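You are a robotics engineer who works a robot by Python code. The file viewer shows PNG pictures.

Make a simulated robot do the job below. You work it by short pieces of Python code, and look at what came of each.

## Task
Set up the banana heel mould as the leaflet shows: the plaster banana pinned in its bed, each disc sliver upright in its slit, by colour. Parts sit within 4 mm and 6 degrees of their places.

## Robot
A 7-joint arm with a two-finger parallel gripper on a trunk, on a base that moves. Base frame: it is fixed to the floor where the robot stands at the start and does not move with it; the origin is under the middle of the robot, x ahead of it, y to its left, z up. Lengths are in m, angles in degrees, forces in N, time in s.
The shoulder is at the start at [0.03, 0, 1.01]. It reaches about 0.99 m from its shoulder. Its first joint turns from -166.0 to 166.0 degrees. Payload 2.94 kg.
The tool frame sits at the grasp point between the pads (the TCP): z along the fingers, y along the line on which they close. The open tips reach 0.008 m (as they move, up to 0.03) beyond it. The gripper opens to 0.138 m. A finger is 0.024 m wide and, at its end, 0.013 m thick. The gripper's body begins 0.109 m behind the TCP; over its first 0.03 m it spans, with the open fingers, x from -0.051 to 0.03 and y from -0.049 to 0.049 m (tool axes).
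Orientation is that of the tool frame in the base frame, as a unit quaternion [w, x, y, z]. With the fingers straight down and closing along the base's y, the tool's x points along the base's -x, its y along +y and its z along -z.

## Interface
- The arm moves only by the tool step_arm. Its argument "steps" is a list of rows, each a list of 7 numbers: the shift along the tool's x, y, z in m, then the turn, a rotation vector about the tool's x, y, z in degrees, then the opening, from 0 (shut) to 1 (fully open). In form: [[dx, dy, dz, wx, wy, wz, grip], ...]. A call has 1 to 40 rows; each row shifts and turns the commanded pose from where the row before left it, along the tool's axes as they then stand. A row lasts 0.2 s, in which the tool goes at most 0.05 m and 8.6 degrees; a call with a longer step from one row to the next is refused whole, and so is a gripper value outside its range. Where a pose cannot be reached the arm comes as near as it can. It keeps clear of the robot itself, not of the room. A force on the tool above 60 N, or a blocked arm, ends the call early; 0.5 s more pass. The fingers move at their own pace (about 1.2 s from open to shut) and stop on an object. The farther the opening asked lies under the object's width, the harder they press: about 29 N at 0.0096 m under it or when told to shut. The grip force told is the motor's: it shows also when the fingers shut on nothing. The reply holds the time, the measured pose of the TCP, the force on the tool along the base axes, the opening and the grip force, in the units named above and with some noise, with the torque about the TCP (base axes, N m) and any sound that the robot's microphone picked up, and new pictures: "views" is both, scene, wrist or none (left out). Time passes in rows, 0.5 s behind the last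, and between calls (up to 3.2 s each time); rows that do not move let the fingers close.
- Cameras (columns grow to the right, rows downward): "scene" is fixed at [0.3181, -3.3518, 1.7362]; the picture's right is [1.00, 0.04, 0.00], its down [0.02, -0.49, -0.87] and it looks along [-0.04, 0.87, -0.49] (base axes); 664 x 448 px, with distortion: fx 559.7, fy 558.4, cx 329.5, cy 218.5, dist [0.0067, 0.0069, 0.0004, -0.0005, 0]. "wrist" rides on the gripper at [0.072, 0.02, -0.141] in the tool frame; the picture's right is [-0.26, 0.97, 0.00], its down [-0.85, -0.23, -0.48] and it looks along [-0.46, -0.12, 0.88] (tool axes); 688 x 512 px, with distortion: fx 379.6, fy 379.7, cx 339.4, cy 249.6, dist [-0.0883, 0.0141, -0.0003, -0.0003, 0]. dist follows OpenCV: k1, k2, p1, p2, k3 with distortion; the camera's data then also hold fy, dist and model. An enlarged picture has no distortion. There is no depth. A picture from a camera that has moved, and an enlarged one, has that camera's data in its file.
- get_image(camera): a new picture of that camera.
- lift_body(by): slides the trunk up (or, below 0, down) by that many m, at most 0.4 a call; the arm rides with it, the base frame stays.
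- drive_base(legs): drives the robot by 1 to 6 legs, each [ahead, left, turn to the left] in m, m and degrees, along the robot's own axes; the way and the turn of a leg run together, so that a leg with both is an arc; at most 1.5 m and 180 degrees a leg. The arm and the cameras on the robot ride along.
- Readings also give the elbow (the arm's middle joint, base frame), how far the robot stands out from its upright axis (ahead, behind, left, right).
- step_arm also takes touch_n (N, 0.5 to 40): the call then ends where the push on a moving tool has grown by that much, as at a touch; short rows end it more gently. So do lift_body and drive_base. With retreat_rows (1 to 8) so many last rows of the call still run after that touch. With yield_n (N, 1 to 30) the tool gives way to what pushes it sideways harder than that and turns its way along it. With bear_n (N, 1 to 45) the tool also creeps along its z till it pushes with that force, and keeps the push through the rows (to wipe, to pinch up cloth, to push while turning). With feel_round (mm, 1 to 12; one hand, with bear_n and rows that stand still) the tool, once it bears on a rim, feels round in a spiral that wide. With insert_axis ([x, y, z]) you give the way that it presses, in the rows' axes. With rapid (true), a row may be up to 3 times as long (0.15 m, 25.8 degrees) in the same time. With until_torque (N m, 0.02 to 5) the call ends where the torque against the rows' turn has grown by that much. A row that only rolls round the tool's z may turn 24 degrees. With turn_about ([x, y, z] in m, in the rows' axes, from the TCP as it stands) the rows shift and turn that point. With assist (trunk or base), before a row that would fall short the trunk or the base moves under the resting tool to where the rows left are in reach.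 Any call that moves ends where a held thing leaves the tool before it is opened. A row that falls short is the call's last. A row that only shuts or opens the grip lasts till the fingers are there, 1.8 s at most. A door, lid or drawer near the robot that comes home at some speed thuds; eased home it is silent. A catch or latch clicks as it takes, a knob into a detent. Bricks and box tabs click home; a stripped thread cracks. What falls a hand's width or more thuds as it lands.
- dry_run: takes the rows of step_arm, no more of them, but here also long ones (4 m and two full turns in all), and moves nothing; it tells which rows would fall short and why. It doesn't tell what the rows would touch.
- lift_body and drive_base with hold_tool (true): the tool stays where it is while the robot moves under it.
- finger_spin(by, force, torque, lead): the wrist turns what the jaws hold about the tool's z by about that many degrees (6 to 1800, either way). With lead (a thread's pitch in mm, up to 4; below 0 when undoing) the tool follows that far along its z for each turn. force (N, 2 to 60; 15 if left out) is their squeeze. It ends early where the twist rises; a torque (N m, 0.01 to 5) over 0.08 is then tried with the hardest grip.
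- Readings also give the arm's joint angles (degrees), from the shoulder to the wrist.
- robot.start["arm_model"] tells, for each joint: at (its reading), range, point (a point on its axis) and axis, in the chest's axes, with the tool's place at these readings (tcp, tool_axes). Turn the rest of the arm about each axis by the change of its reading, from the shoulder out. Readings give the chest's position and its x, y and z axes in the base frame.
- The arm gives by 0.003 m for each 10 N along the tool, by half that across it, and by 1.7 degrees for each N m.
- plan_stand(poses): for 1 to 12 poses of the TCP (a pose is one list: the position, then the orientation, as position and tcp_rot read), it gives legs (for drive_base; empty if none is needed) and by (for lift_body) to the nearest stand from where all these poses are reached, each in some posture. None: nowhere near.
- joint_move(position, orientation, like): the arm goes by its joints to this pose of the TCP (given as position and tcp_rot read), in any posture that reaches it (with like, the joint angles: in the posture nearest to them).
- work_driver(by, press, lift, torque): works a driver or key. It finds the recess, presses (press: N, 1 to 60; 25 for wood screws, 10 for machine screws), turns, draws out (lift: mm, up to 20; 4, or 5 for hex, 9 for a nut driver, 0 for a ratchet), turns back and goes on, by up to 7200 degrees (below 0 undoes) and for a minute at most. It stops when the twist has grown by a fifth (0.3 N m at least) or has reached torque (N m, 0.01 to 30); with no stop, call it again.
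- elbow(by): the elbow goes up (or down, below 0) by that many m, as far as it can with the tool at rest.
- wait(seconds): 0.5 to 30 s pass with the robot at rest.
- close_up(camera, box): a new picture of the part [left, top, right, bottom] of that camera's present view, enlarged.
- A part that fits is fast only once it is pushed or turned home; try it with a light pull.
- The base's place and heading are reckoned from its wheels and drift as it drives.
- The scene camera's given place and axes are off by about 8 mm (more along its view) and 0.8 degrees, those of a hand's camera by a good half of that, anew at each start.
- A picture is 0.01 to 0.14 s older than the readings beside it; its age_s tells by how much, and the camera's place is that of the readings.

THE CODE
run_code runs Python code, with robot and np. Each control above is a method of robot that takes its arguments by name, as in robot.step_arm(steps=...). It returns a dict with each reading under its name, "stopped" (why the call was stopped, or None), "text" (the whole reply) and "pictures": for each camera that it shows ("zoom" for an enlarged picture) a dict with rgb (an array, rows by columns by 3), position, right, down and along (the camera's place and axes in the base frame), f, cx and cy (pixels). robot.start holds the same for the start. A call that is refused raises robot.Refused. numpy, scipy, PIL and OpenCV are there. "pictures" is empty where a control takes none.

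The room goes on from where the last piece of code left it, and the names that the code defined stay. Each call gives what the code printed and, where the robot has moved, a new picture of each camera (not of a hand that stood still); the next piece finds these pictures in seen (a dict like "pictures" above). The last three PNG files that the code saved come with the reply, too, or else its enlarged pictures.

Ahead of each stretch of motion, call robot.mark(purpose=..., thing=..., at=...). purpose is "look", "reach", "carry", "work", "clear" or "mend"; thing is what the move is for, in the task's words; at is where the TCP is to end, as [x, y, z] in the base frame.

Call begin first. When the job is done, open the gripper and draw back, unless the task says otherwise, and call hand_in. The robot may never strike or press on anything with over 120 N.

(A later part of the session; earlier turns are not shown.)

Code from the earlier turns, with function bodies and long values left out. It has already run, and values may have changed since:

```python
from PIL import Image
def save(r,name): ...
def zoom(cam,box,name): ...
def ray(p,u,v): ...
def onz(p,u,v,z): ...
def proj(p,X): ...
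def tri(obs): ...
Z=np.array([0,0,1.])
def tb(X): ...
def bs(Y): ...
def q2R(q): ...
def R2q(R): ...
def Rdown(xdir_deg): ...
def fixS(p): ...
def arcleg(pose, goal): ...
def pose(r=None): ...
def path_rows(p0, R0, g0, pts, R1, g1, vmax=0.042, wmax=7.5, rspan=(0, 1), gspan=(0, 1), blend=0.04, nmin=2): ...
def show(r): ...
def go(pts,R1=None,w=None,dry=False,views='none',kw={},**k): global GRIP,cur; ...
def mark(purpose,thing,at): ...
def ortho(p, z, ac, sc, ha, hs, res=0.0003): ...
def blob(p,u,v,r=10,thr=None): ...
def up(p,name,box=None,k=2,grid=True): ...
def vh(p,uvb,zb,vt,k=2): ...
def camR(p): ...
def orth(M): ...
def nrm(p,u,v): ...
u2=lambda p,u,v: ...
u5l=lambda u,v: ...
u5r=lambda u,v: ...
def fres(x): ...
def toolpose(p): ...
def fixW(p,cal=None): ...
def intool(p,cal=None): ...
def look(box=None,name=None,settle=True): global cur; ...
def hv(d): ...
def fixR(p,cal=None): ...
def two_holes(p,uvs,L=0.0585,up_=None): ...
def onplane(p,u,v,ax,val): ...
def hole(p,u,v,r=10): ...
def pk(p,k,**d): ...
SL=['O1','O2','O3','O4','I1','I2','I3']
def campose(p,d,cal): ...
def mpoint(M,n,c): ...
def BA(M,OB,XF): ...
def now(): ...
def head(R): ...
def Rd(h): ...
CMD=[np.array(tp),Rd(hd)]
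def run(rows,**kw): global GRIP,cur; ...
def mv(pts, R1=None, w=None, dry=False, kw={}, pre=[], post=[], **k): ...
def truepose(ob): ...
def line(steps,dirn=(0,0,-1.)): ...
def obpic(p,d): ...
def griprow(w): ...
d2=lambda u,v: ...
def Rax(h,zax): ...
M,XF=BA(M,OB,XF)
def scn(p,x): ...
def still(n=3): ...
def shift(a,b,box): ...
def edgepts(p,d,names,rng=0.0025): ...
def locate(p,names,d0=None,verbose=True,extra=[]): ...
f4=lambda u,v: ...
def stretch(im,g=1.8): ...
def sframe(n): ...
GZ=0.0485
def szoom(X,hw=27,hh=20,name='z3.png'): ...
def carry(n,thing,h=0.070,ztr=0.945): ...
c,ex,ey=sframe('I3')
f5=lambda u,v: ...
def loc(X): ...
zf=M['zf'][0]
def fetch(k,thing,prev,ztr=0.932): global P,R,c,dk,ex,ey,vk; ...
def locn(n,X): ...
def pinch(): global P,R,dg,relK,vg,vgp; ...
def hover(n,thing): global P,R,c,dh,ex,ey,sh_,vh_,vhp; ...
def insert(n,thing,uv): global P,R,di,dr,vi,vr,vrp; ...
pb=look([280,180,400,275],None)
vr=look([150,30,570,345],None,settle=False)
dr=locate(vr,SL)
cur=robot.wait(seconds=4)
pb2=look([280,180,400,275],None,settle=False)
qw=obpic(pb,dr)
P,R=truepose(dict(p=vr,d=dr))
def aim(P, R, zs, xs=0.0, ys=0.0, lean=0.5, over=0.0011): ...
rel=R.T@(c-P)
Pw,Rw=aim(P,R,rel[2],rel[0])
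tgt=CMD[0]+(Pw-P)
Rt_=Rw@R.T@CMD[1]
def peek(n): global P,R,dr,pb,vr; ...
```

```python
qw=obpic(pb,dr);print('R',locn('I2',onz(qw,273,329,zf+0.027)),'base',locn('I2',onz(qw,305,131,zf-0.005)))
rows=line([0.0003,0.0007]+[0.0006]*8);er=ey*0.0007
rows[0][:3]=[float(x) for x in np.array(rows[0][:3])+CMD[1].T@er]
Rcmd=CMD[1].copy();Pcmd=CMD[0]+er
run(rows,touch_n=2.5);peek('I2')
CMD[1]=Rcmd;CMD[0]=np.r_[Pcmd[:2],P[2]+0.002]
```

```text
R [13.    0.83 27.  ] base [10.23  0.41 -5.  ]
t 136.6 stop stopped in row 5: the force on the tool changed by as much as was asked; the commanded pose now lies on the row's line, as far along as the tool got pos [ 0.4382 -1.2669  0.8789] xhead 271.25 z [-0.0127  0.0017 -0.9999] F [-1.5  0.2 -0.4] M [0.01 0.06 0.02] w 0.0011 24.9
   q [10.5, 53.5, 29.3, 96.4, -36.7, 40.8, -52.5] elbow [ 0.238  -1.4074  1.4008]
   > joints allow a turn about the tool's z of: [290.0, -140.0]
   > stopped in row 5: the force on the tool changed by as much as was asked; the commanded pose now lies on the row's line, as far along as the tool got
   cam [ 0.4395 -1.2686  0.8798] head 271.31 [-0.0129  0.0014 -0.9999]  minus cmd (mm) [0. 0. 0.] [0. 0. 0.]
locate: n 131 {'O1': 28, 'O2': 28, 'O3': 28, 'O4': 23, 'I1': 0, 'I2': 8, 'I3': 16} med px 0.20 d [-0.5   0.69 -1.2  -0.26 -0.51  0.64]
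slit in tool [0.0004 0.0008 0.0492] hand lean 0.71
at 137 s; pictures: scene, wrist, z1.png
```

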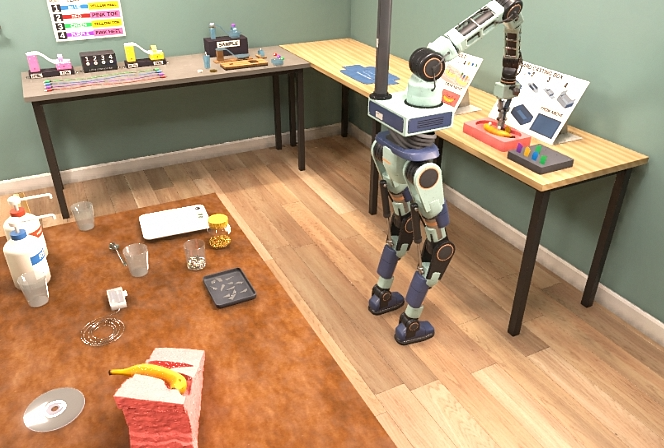

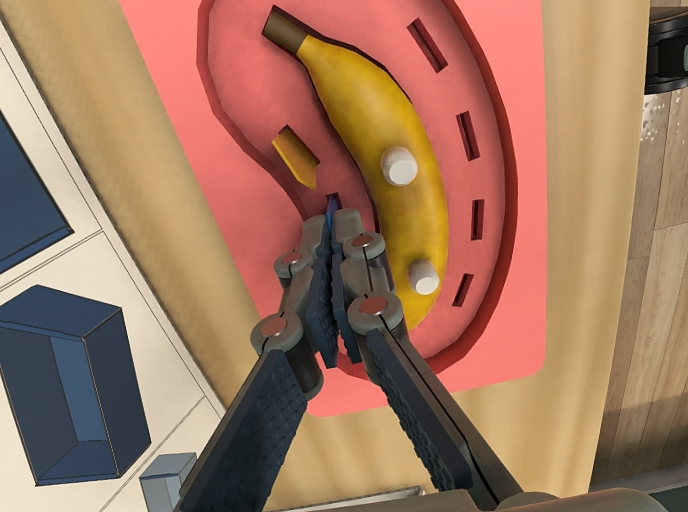

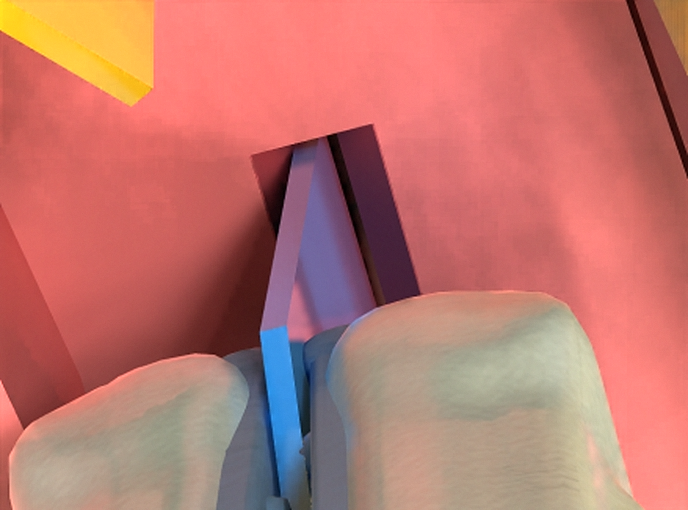

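```python
run(line([0.001,0.0007,0.0005])+still(3));peek('I2')
```

```text
t 137.8 stop None pos [ 0.4371 -1.2664  0.8759] xhead 271.25 z [-0.0127  0.0017 -0.9999] F [-1.1  0.4  1.9] M [-0.04  0.08  0.  ] w 0.0011 24.5
   q [10.4, 53.8, 29.2, 96.2, -36.7, 40.7, -52.5] elbow [ 0.2373 -1.4068  1.398 ]
   > mean force: [-1.38, -0.56, 0.58]
   > joints allow a turn about the tool's z of: [290.0, -140.0]
   cam [ 0.4389 -1.2683  0.8774] head 271.40 [-0.0142  0.0012 -0.9999]  minus cmd (mm) [-0.9 -1.1 -0.9] [0.36 0.09 0.02]
locate: n 129 {'O1': 28, 'O2': 28, 'O3': 28, 'O4': 22, 'I1': 0, 'I2': 7, 'I3': 16} med px 0.23 d [ 0.14  0.64 -0.82 -0.52 -0.67 -0.7 ]
slit in tool [0.0006 0.0008 0.0473] hand lean 0.77
at 138 s; pictures: scene, wrist, z1.png
```

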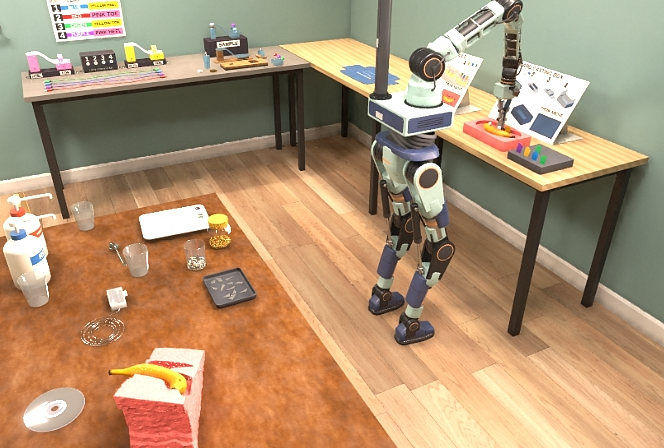

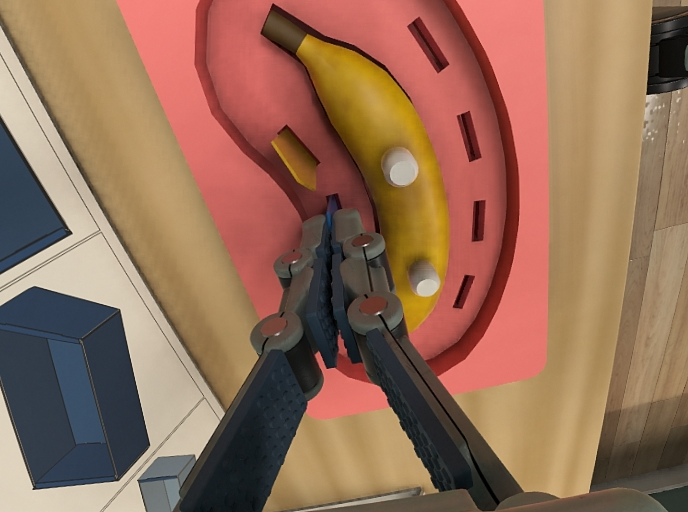

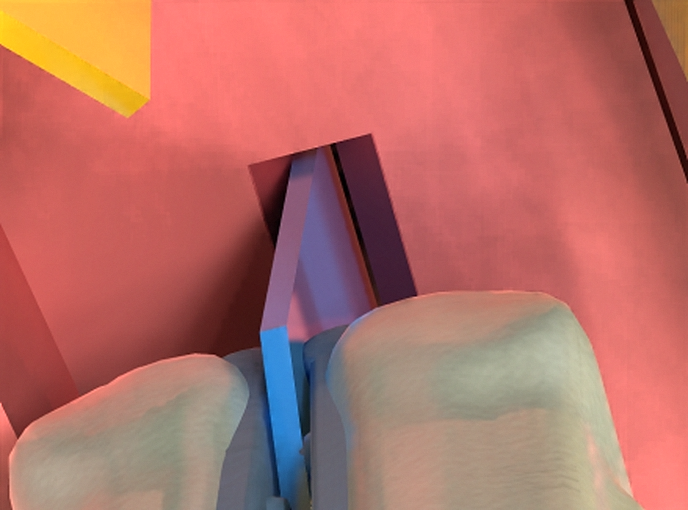

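```python
qw=obpic(pb,dr);print('held R',locn('I2',onz(qw,274,329,zf+0.0245)),'base',locn('I2',onz(qw,306,151,zf-0.005)))
def letgo():
    global vr,dr,pb,P,R
    run([griprow(0.0032)]*2+[griprow(0.0064)]*2+[griprow(0.015)])
    vr=look([150,30,570,345],None,settle=False);dr=locate(vr,SL);P,R=truepose(dict(p=vr,d=dr))
    pb=look([280,180,400,275],None,settle=False);Image.fromarray(stretch(pb['rgb'],1.4)).save('z1.png')
letgo()
```

```text
held R [13.15  1.09 24.5 ] base [10.18  0.58 -5.  ]
t 139.2 stop None pos [ 0.4395 -1.2671  0.876 ] xhead 271.26 z [-0.0086 -0.0052 -0.9999] F [ 0.3 -0.4  0.6] M [ 0.   -0.04  0.02] w 0.0149 0.0
   q [10.0, 53.7, 28.9, 96.3, -37.0, 40.4, -52.0] elbow [ 0.238  -1.4063  1.3971]
   > mean force: [-0.9, -0.4, 0.8]
   > joints allow a turn about the tool's z of: [290.0, -140.0]
   cam [ 0.4402 -1.2673  0.8761] head 271.36 [-0.0102 -0.0042 -0.9999]  minus cmd (mm) [ 0.3 -0.1 -2.3] [ 0.05 -0.14 -0.03]
locate: n 155 {'O1': 28, 'O2': 28, 'O3': 28, 'O4': 22, 'I1': 24, 'I2': 8, 'I3': 17} med px 0.22 d [-0.39 -0.09 -0.03  0.27 -0.73 -0.68]
at 139 s; pictures: scene, wrist, z1.png
```

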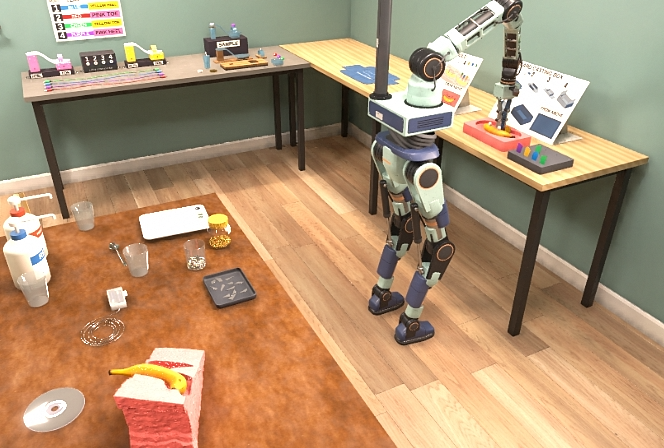

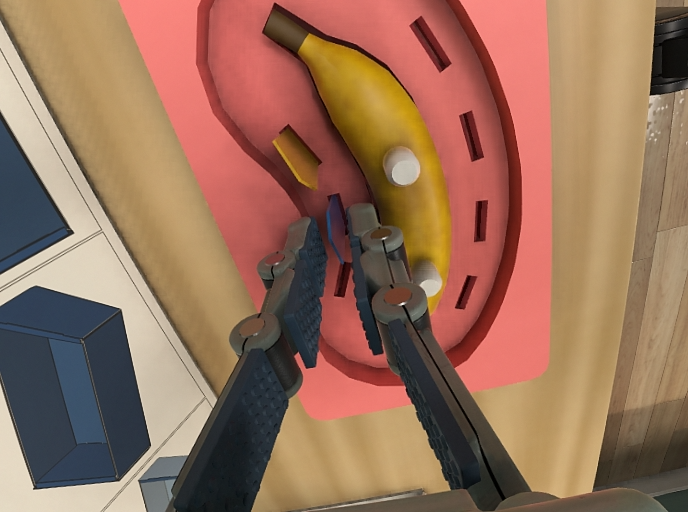

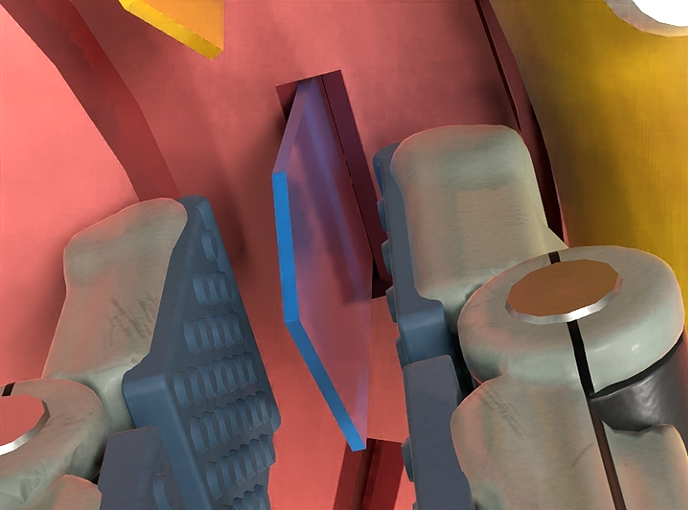

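```python
def lean(n,pts):
    qw=obpic(pb,dr);L=np.array([locn(n,onz(qw,u,v,zf+h_/1000)) for u,v,h_ in pts]);print(L)
    k=np.linalg.lstsq(np.c_[np.ones(len(L)),L[:,2],L[:,0]],L[:,1],rcond=None)[0];print('lean %.2f deg, yaw %.2f, foot %.2f'%(np.degrees(k[1]),np.degrees(k[2]),k[0]-10*k[1]));return np.degrees(k[1])
l_=lean('I2',[(280,173,24.5),(290,322,36.5),(359,449,26),(307,79,-5)])
assert abs(l_)<3
OFF=np.array([0.0003,-0.0003,-0.002])
fetch('K6','green disc sliver','')
s26=szoom(np.array([0.41,-1.27,0.85]),name='z2.png')
```

```text
[[ 13.24   1.85  24.5 ]
 [  5.3    3.1   36.5 ]
 [-13.9    2.29  26.  ]
 [ 10.17   0.5   -5.  ]]
lean 3.34 deg, yaw -0.38, foot 0.18
Traceback (most recent call last):
  File "code77", line 5, in <module>
    assert abs(l_)<3
           ^^^^^^^^^
AssertionError
at 139 s; pictures: none, as the robot has not moved
```

```python
pb1=look([300,185,370,270],None)
cur=robot.wait(seconds=6)
pb2=look([300,185,370,270],None,settle=False)
Image.fromarray(stretch(np.hstack([pb1['rgb'],pb2['rgb']]),1.4)).save('z1.png')
qw=obpic(pb1,dr);ua=proj(qw,c+ex*0.0053+ey*0.0031+Z*0.0365)[0].astype(int);ub=proj(qw,mpoint(M,'I2','RN'))[0].astype(int)
print(pb1['f'],ua,ub,shift(pb1,pb2,(ua[0]-25,ua[1]-60,ua[0]+30,ua[1]+40)),shift(pb1,pb2,(ub[0]-18,ub[1]-20,ub[0]+25,ub[1]+40)))
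```

```text
2269.0 [313 329] [366  46] [-0.32  0.15] [-0.16  0.24]
at 146 s; pictures: scene, wrist, z1.png
```

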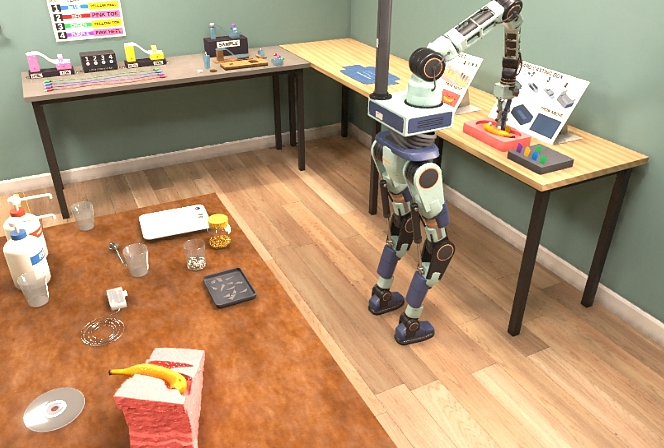

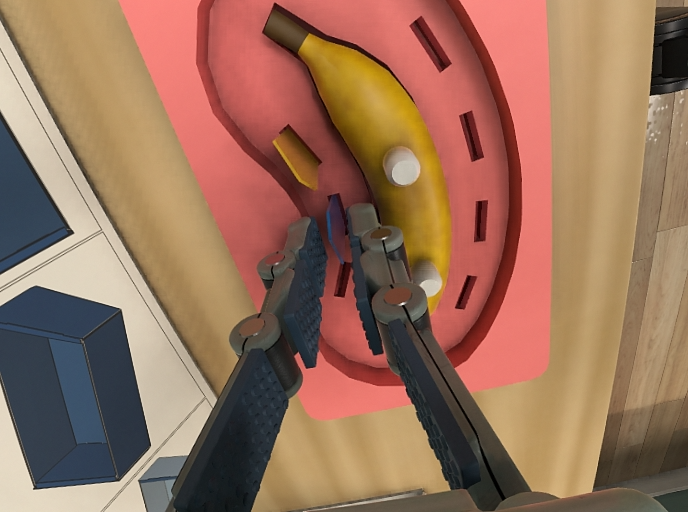

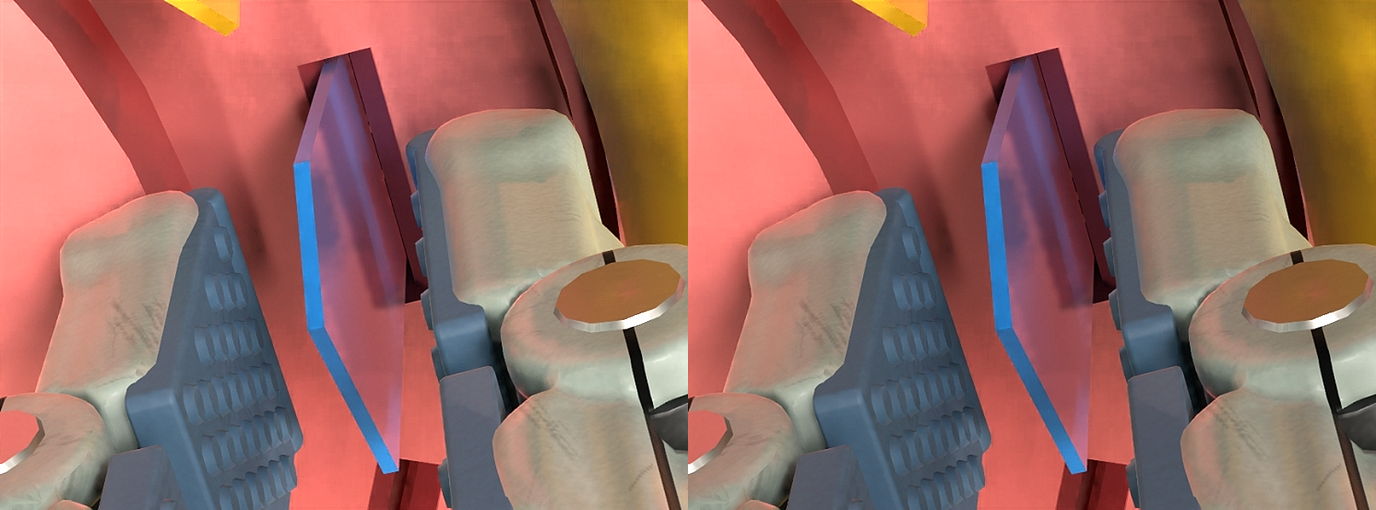

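```python
OFF=np.array([0.0003,-0.0003,-0.002])
fetch('K6','green disc sliver','')
s26=szoom(np.array([0.41,-1.27,0.85]),name='z2.png')
```

```text
t 148.7 stop None pos [ 0.4024 -1.5358  0.9097] xhead 271.41 z [ 0.0048  0.0076 -1.    ] F [-0.3  0.4  0.1] M [-0.    0.01  0.02] w 0.0264 0.0
   q [43.1, 47.3, 30.1, 102.7, -34.8, 39.5, -83.7] elbow [ 0.1575 -1.5524  1.4323]
   > joints allow a turn about the tool's z of: [330.0, -110.0]
   cam [ 0.4031 -1.5364  0.9099] head 271.37 [ 0.0036  0.003  -1.    ]  minus cmd (mm) [-0.2  0.7 -2. ] [ 0.17 -0.21 -0.13]
locate: n 128 {'K1': 16, 'K2': 16, 'K3': 16, 'K4': 9, 'K5': 28, 'K6': 15, 'K7': 28} med px 0.16 d [ 0.36 -1.12 -0.81  1.01  0.01  1.26]
slot in tool [0.0002 0.     0.0784] 271.43717129653896 [ 0.0038  0.0031 -1.    ] [ 0.     -0.0004 -0.0026]
at 149 s; pictures: scene, wrist, z1.png, z2.png
```

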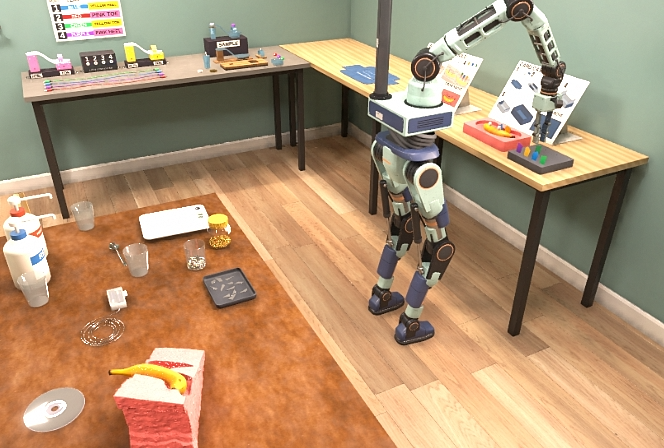

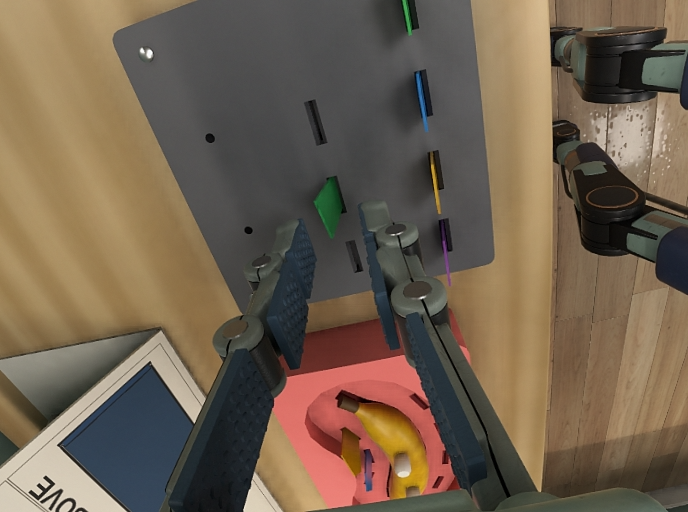

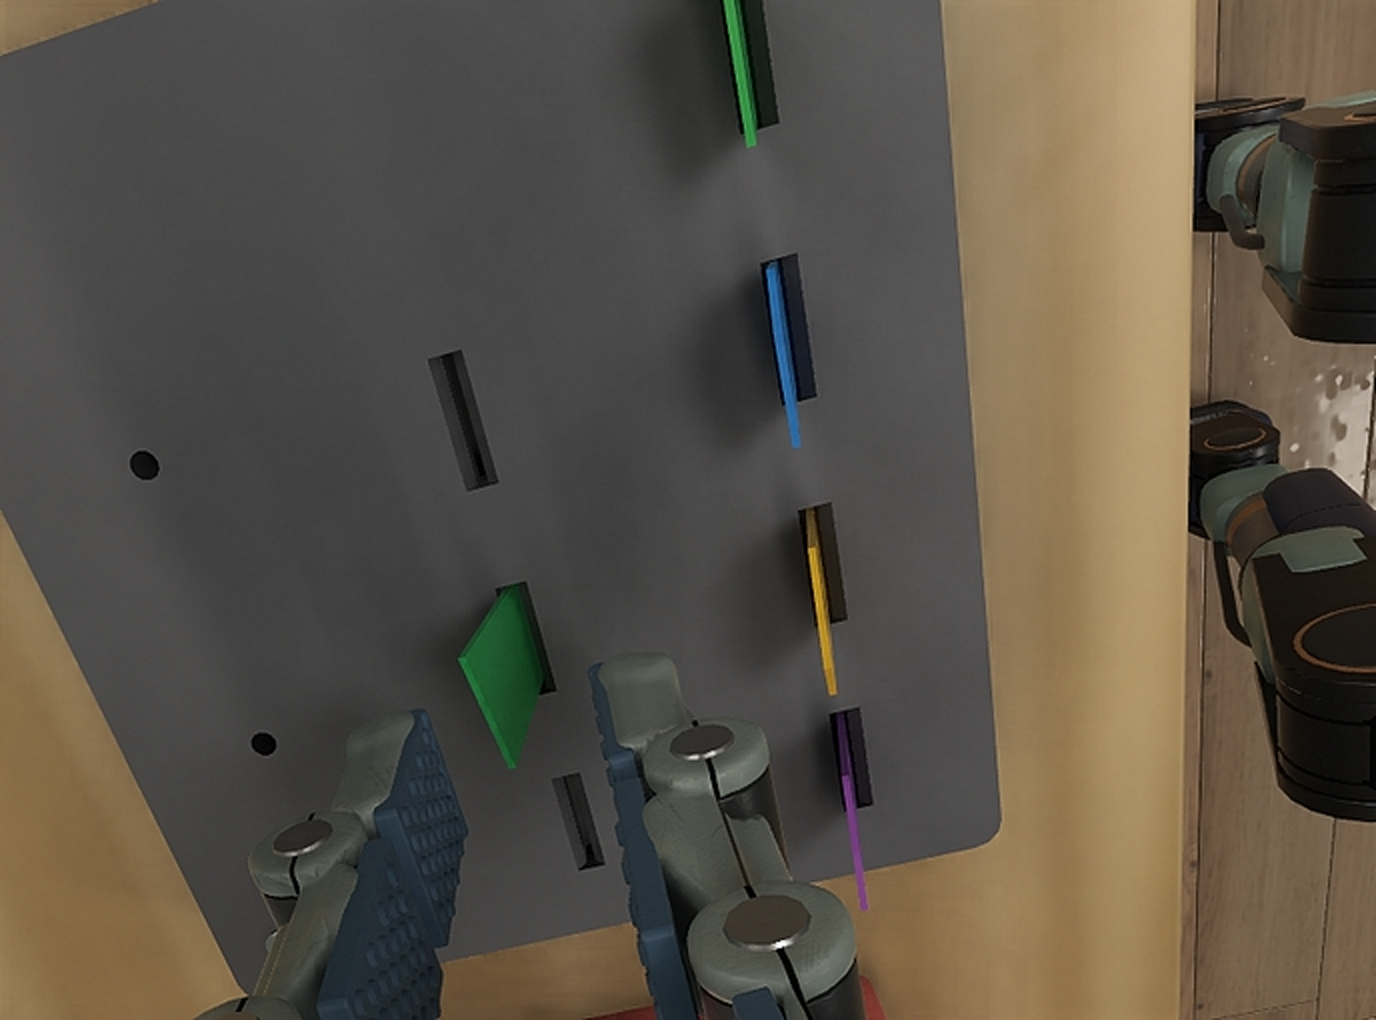

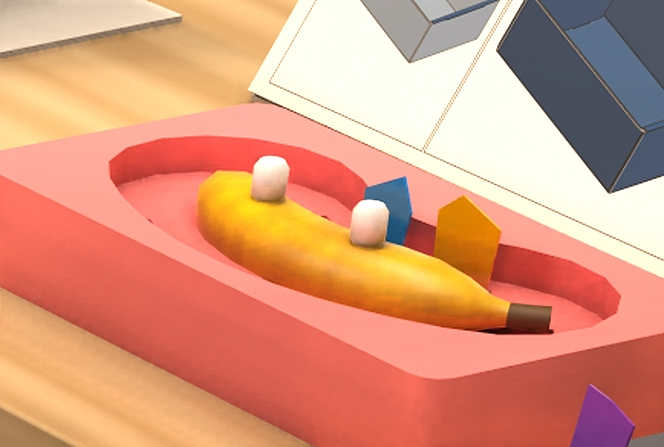

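```python
def carry(n,thing,h=0.070,ztr=0.947):
    c,ex,ey=sframe(n);mark('carry',thing,c+[0,0,GZ])
    Rw=Rax(270+np.degrees(M[n][2]),-Z-np.radians(0.5)*ey-np.array([0.003,0.003,0]))
    tp=c+[0,0,h]+ey*0.0014-OFF
    mv([np.r_[CMD[0][:2],ztr],np.r_[tp[:2],ztr],tp],Rw,vmax=0.03,blend=[0.035,0.025],rspan=(0.15,0.8))
pinch();hover('I1','green disc sliver');print('hand lean',np.degrees(-R[:,2]@ey))
```

```text
t 151.2 stop None pos [ 0.403  -1.5362  0.8784] xhead 271.41 z [ 0.0041  0.0048 -1.    ] F [-0.3  1.  -0.2] M [-0.02 -0.03  0.02] w 0.0013 24.5
   q [42.2, 50.8, 28.8, 102.0, -37.7, 37.0, -81.6] elbow [ 0.1664 -1.5579  1.4143]
   > joints allow a turn about the tool's z of: [330.0, -110.0]
   cam [ 0.4024 -1.5374  0.8792] head 271.44 [ 0.0025  0.0036 -1.    ]  minus cmd (mm) [-1.2 -0.4 -2.9] [ 0.21 -0.15 -0.06]
locate: n 86 {'K1': 13, 'K2': 16, 'K3': 16, 'K4': 7, 'K5': 0, 'K6': 6, 'K7': 28} med px 0.18 d [ 1.34 -0.36 -0.44  0.46  0.2   0.4 ]
slot in tool [-0.0002  0.0002  0.0478] 271.46685765971154 [ 0.0023  0.0041 -1.    ] [ 0.0001 -0.0008 -0.0033]
t 155.1 stop None pos [ 0.4447 -1.229   0.8975] xhead 246.51 z [-0.0083  0.0056 -0.9999] F [-0.2  0.8 -1. ] M [-0.01 -0.02 -0.01] w 0.0013 24.6
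   q [3.3, 51.4, 25.2, 93.4, -29.1, 42.2, -29.6] elbow [ 0.2327 -1.3712  1.4078]
   > joints allow a turn about the tool's z of: [260.0, -160.0]
   cam [ 0.4462 -1.2296  0.8979] head 246.44 [-0.0084  0.0051 -1.    ]  minus cmd (mm) [-0.4 -0.6 -2.5] [ 0.27 -0.15  0.19]
locate: n 103 {'O1': 28, 'O2': 28, 'O3': 0, 'O4': 0, 'I1': 15, 'I2': 16, 'I3': 16} med px 0.19 d [-0.54  0.51  0.1   0.34 -0.13  1.08]
slit in tool [-0.0002 -0.0005  0.0686] 0.2528829961487915 [-0.0085  0.0055 -0.9999] [-0.0009 -0.0001 -0.0024]
hand lean 0.5753142473146736
at 156 s; pictures: scene, wrist, z1.png, z2.png
```

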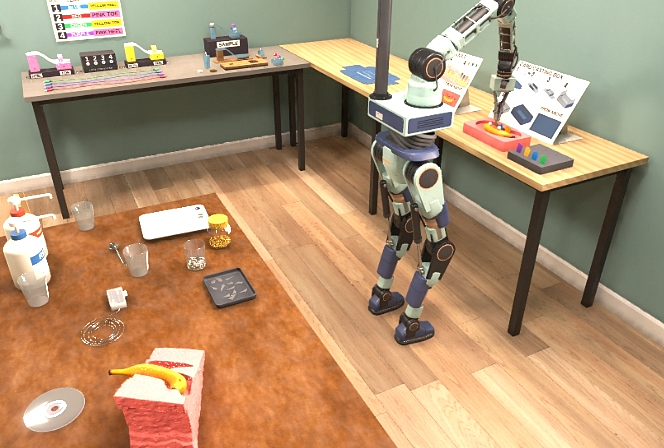

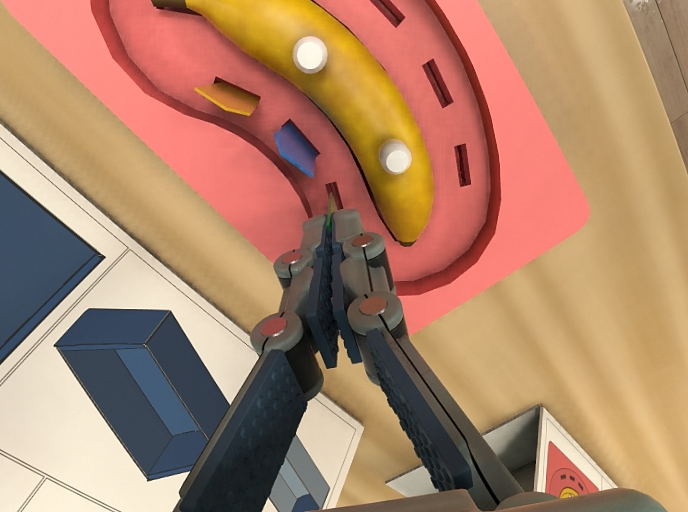

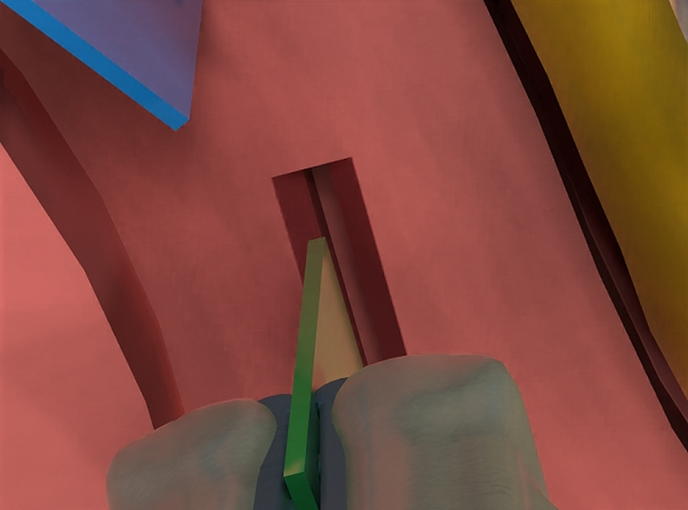

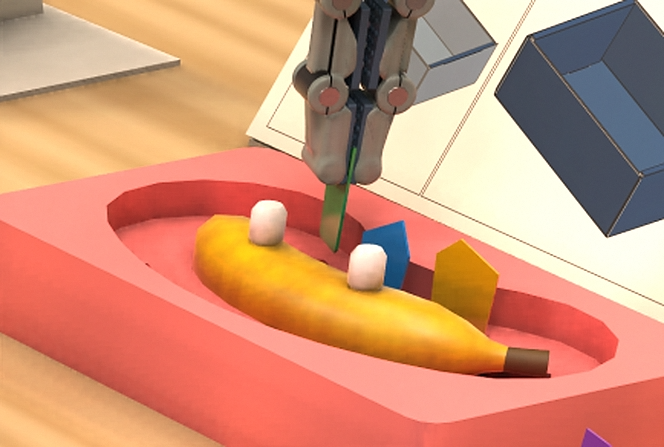

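```python
def addshift(rows,er,k=2):
    for i in range(k): rows[i][:3]=[float(x) for x in np.array(rows[i][:3])+CMD[1].T@er/k]
    return rows
def enter(n,uv):
    global crt
    crt=onplane(intool(vhp),*uv,2,relK[2]+0.0086)-[0.0103,0,0];b=P+R@crt;print('foot in tool',crt,'foot',locn(n,b))
    er=(c+ey*0.0009-b)*[1,1,0];assert np.linalg.norm(er)<0.003
    need=P[2]-c[2]-relK[2]+0.0003-0.002
    run(addshift(line([(need-0.009)/3]*3+[0.003,0.0025,0.002,0.0015]),er)+still(2),touch_n=9)
    assert cur['stopped'] is None
    peek(n);print('foot',locn(n,P+R@crt),'side force %.2f'%(tb(cur['mean force'])@ey),'to go',P[2]-c[2]-relK[2]+0.0003)
enter('I1',(316.5,239))
```

```text
foot in tool [ 0.0002 -0.0001  0.0564] foot [ 0.35 -0.3  12.2 ]
t 157.5 stop None pos [ 0.4454 -1.2284  0.8773] xhead 246.43 z [-0.0082  0.0057 -1.    ] F [-0.8  0.4  0.8] M [-0.01  0.06 -0.01] w 0.0013 25.0
   q [2.7, 53.6, 24.2, 92.7, -29.8, 40.6, -29.3] elbow [ 0.2395 -1.3686  1.397 ]
   > mean force: [-0.91, 0.16, 0.43]
   > joints allow a turn about the tool's z of: [260.0, -160.0]
   cam [ 0.4465 -1.2288  0.8786] head 246.46 [-0.0095  0.0046 -0.9999]  minus cmd (mm) [-1.3  0.4 -2.6] [ 0.24 -0.08  0.21]
locate: n 98 {'O1': 28, 'O2': 28, 'O3': 0, 'O4': 0, 'I1': 9, 'I2': 16, 'I3': 17} med px 0.20 d [-0.01 -0.42  0.12  0.62 -0.05  0.43]
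slit in tool [0.     0.0005 0.0494] hand lean 0.62
foot [ 0.15  0.5  -7.05] side force -0.89 to go 0.0018473759846711953
at 158 s; pictures: scene, wrist, z1.png
```

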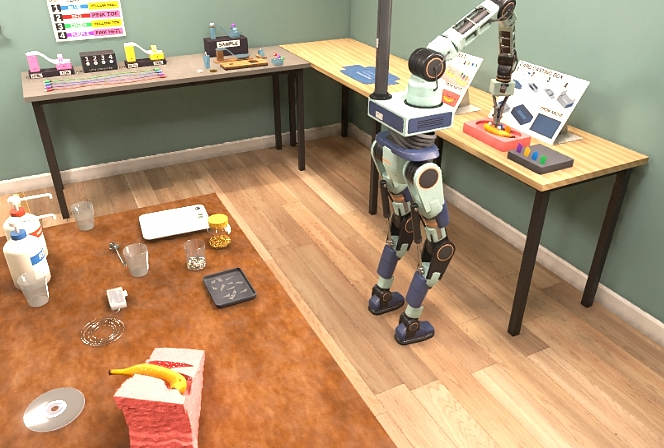

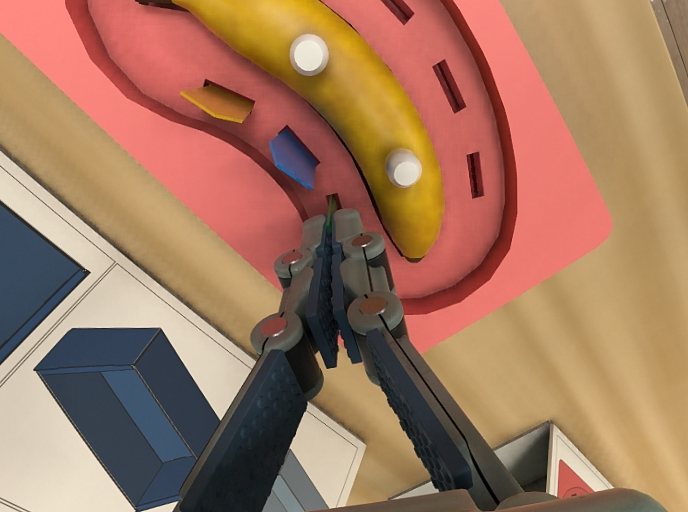

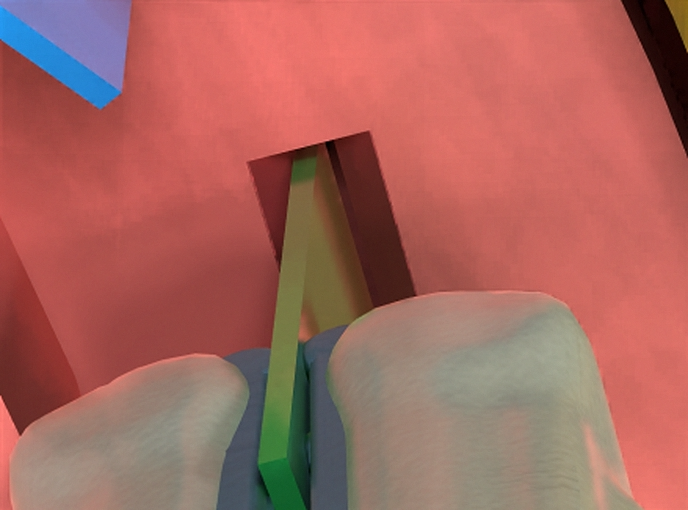

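```python
def seat(n,thing,side=0.0):
    global vr,dr,pb,P,R
    need=P[2]-c[2]-relK[2]+0.0003+0.0005
    run(addshift(line([need*0.45,need*0.35,need*0.2]),ey*side,1)+still(3))
    peek(n);ft=locn(n,P+R@crt);F=tb(cur['mean force']);togo=P[2]-c[2]-relK[2]+0.0003
    print('foot',ft,'side force %.2f up %.2f'%(F@ey,F[2]),'to go',togo)
    if not(abs(togo)<0.0006 and ft[1]>0.33 and F@ey>-2.5): print('NOT RELEASED');return
    mark('clear',thing,P+[0,0,0.05])
    run([griprow(0.016)])
    vr=look([150,30,570,345],None,settle=False);dr=locate(vr,SL);P,R=truepose(dict(p=vr,d=dr))
    pb=look([280,180,400,275],None,settle=False);Image.fromarray(stretch(pb['rgb'],1.4)).save('z1.png')
seat('I1','green disc sliver')
bz=look([170,70,330,195],'z2.png',settle=False)
```

```text
t 158.8 stop None pos [ 0.4457 -1.2294  0.8748] xhead 246.43 z [-0.0082  0.0057 -1.    ] F [-0.3  0.5  0.9] M [ 0.05  0.04 -0.03] w 0.0013 24.7
   q [2.7, 53.8, 24.2, 92.6, -29.9, 40.5, -29.3] elbow [ 0.2421 -1.365   1.3971]
   > mean force: [-0.89, 0.05, 1.32]
   > joints allow a turn about the tool's z of: [260.0, -160.0]
   cam [ 0.4468 -1.2291  0.8773] head 246.42 [-0.0082  0.0061 -0.9999]  minus cmd (mm) [-1.   0.1 -1.6] [ 0.32 -0.16  0.17]
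locate: n 97 {'O1': 28, 'O2': 28, 'O3': 0, 'O4': 0, 'I1': 8, 'I2': 16, 'I3': 17} med px 0.18 d [-0.37 -0.13  0.11  0.32 -0.15  1.17]
slit in tool [0.     0.0005 0.048 ] hand lean 0.57
foot [ 0.1   0.52 -8.41] side force -0.88 up 1.32 to go 0.0004922666147750606
t 159.4 stop None pos [ 0.4487 -1.2297  0.8767] xhead 245.94 z [-0.0082  0.0057 -1.    ] F [-0.3 -0.1 -0.2] M [-0.   -0.01  0.  ] w 0.0158 0.1
   q [2.6, 54.0, 24.0, 92.4, -29.7, 40.5, -29.0] elbow [ 0.2425 -1.3683  1.3933]
   > mean force: [0.14, -0.4, 0.72]
   > joints allow a turn about the tool's z of: [260.0, -160.0]
   cam [ 0.4477 -1.23    0.8768] head 245.94 [-0.0078  0.0042 -1.    ]  minus cmd (mm) [-0.1 -0.9 -2.1] [ 0.21 -0.18 -0.31]
locate: n 97 {'O1': 28, 'O2': 28, 'O3': 0, 'O4': 0, 'I1': 8, 'I2': 16, 'I3': 17} med px 0.20 d [-0.19  0.28 -0.49  1.05  0.07  0.02]
at 159 s; pictures: scene, wrist, z1.png, z2.png
```

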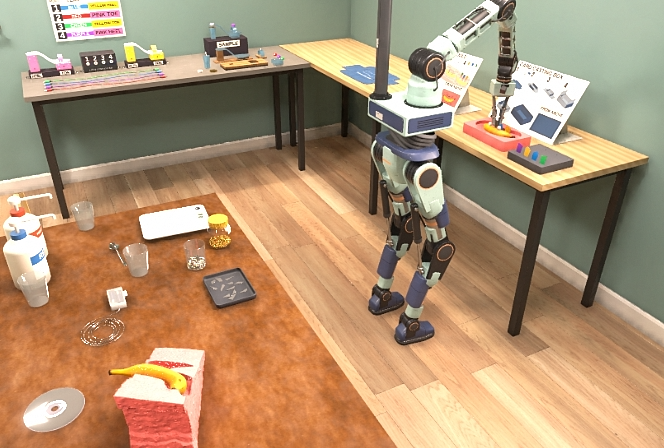

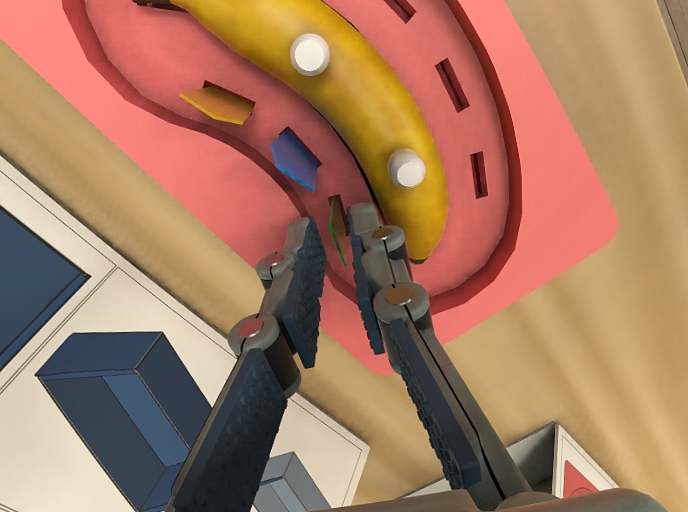

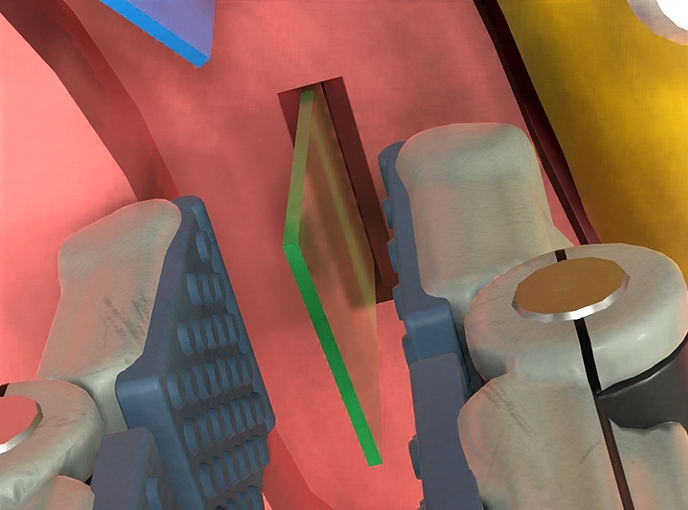

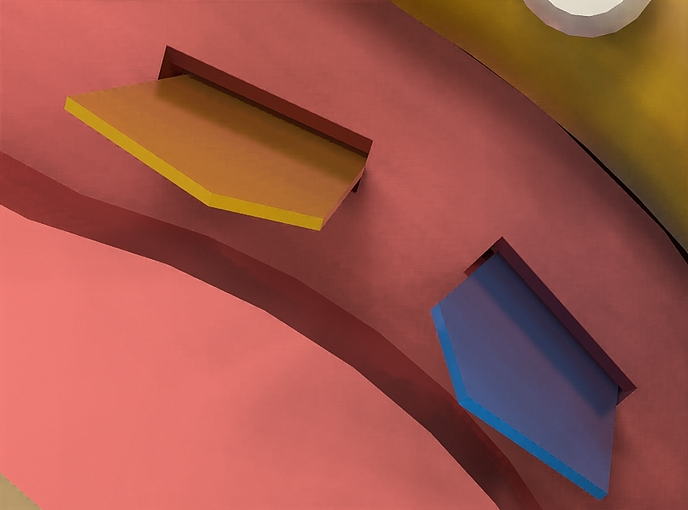

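```python
l_=lean('I1',[(291,245,36),(376,464,29),(308,87,-5)])
qb=obpic(bz,dr)
print('yellow',[locn('I3',onz(qb,u,v,zf+h_/1000)) for u,v,h_ in[(66,103,27.3),(211,199,38.9)]])
print('blue',[locn('I2',onz(qb,u,v,zf+h_/1000)) for u,v,h_ in[(436,307,24.5),(462,398,36.5),(604,496,26)]])
assert abs(l_)<3
OFF=np.array([0.0,-0.0003,-0.0023])
fetch('K4','green disc sliver','')
s26=szoom(np.array([0.41,-1.27,0.85]),name='z2.png')
```

```text
[[ 12.57   1.16  36.  ]
 [-13.31   0.86  29.  ]
 [ 10.03   0.61  -5.  ]]
lean 0.74 deg, yaw 0.46, foot 0.46
yellow [array([12.61,  0.62, 27.3 ]), array([-5.1 ,  0.27, 38.9 ])]
blue [array([12.93,  1.9 , 24.5 ]), array([ 5.65,  3.1 , 36.5 ]), array([-14.01,   2.33,  26.  ])]
t 163.3 stop None pos [ 0.3429 -1.6256  0.9088] xhead 271.25 z [ 0.0024  0.0038 -1.    ] F [ 0.1  0.8 -0.1] M [-0.    0.04  0.  ] w 0.0248 0.1
   q [56.6, 46.0, 30.8, 106.0, -36.4, 38.2, -94.1] elbow [ 0.1056 -1.5958  1.4378]
   > joints allow a turn about the tool's z of: [340.0, -100.0]
   cam [ 0.3443 -1.6276  0.9089] head 271.29 [ 0.0007  0.0009 -1.    ]  minus cmd (mm) [-1.2 -1.2 -3.4] [ 0.05 -0.04 -0.21]
locate: n 40 {'K1': 0, 'K2': 6, 'K3': 15, 'K4': 17, 'K5': 0, 'K6': 0, 'K7': 2} med px 0.09 d [-0.2   0.36 -0.74  0.15  0.22  0.25]
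slot in tool [-0.0005 -0.0014  0.0774] 271.27057579174596 [ 0.0008  0.0004 -1.    ] [-0.0014 -0.0008 -0.0039]
at 164 s; pictures: scene, wrist, z1.png, z2.png
```

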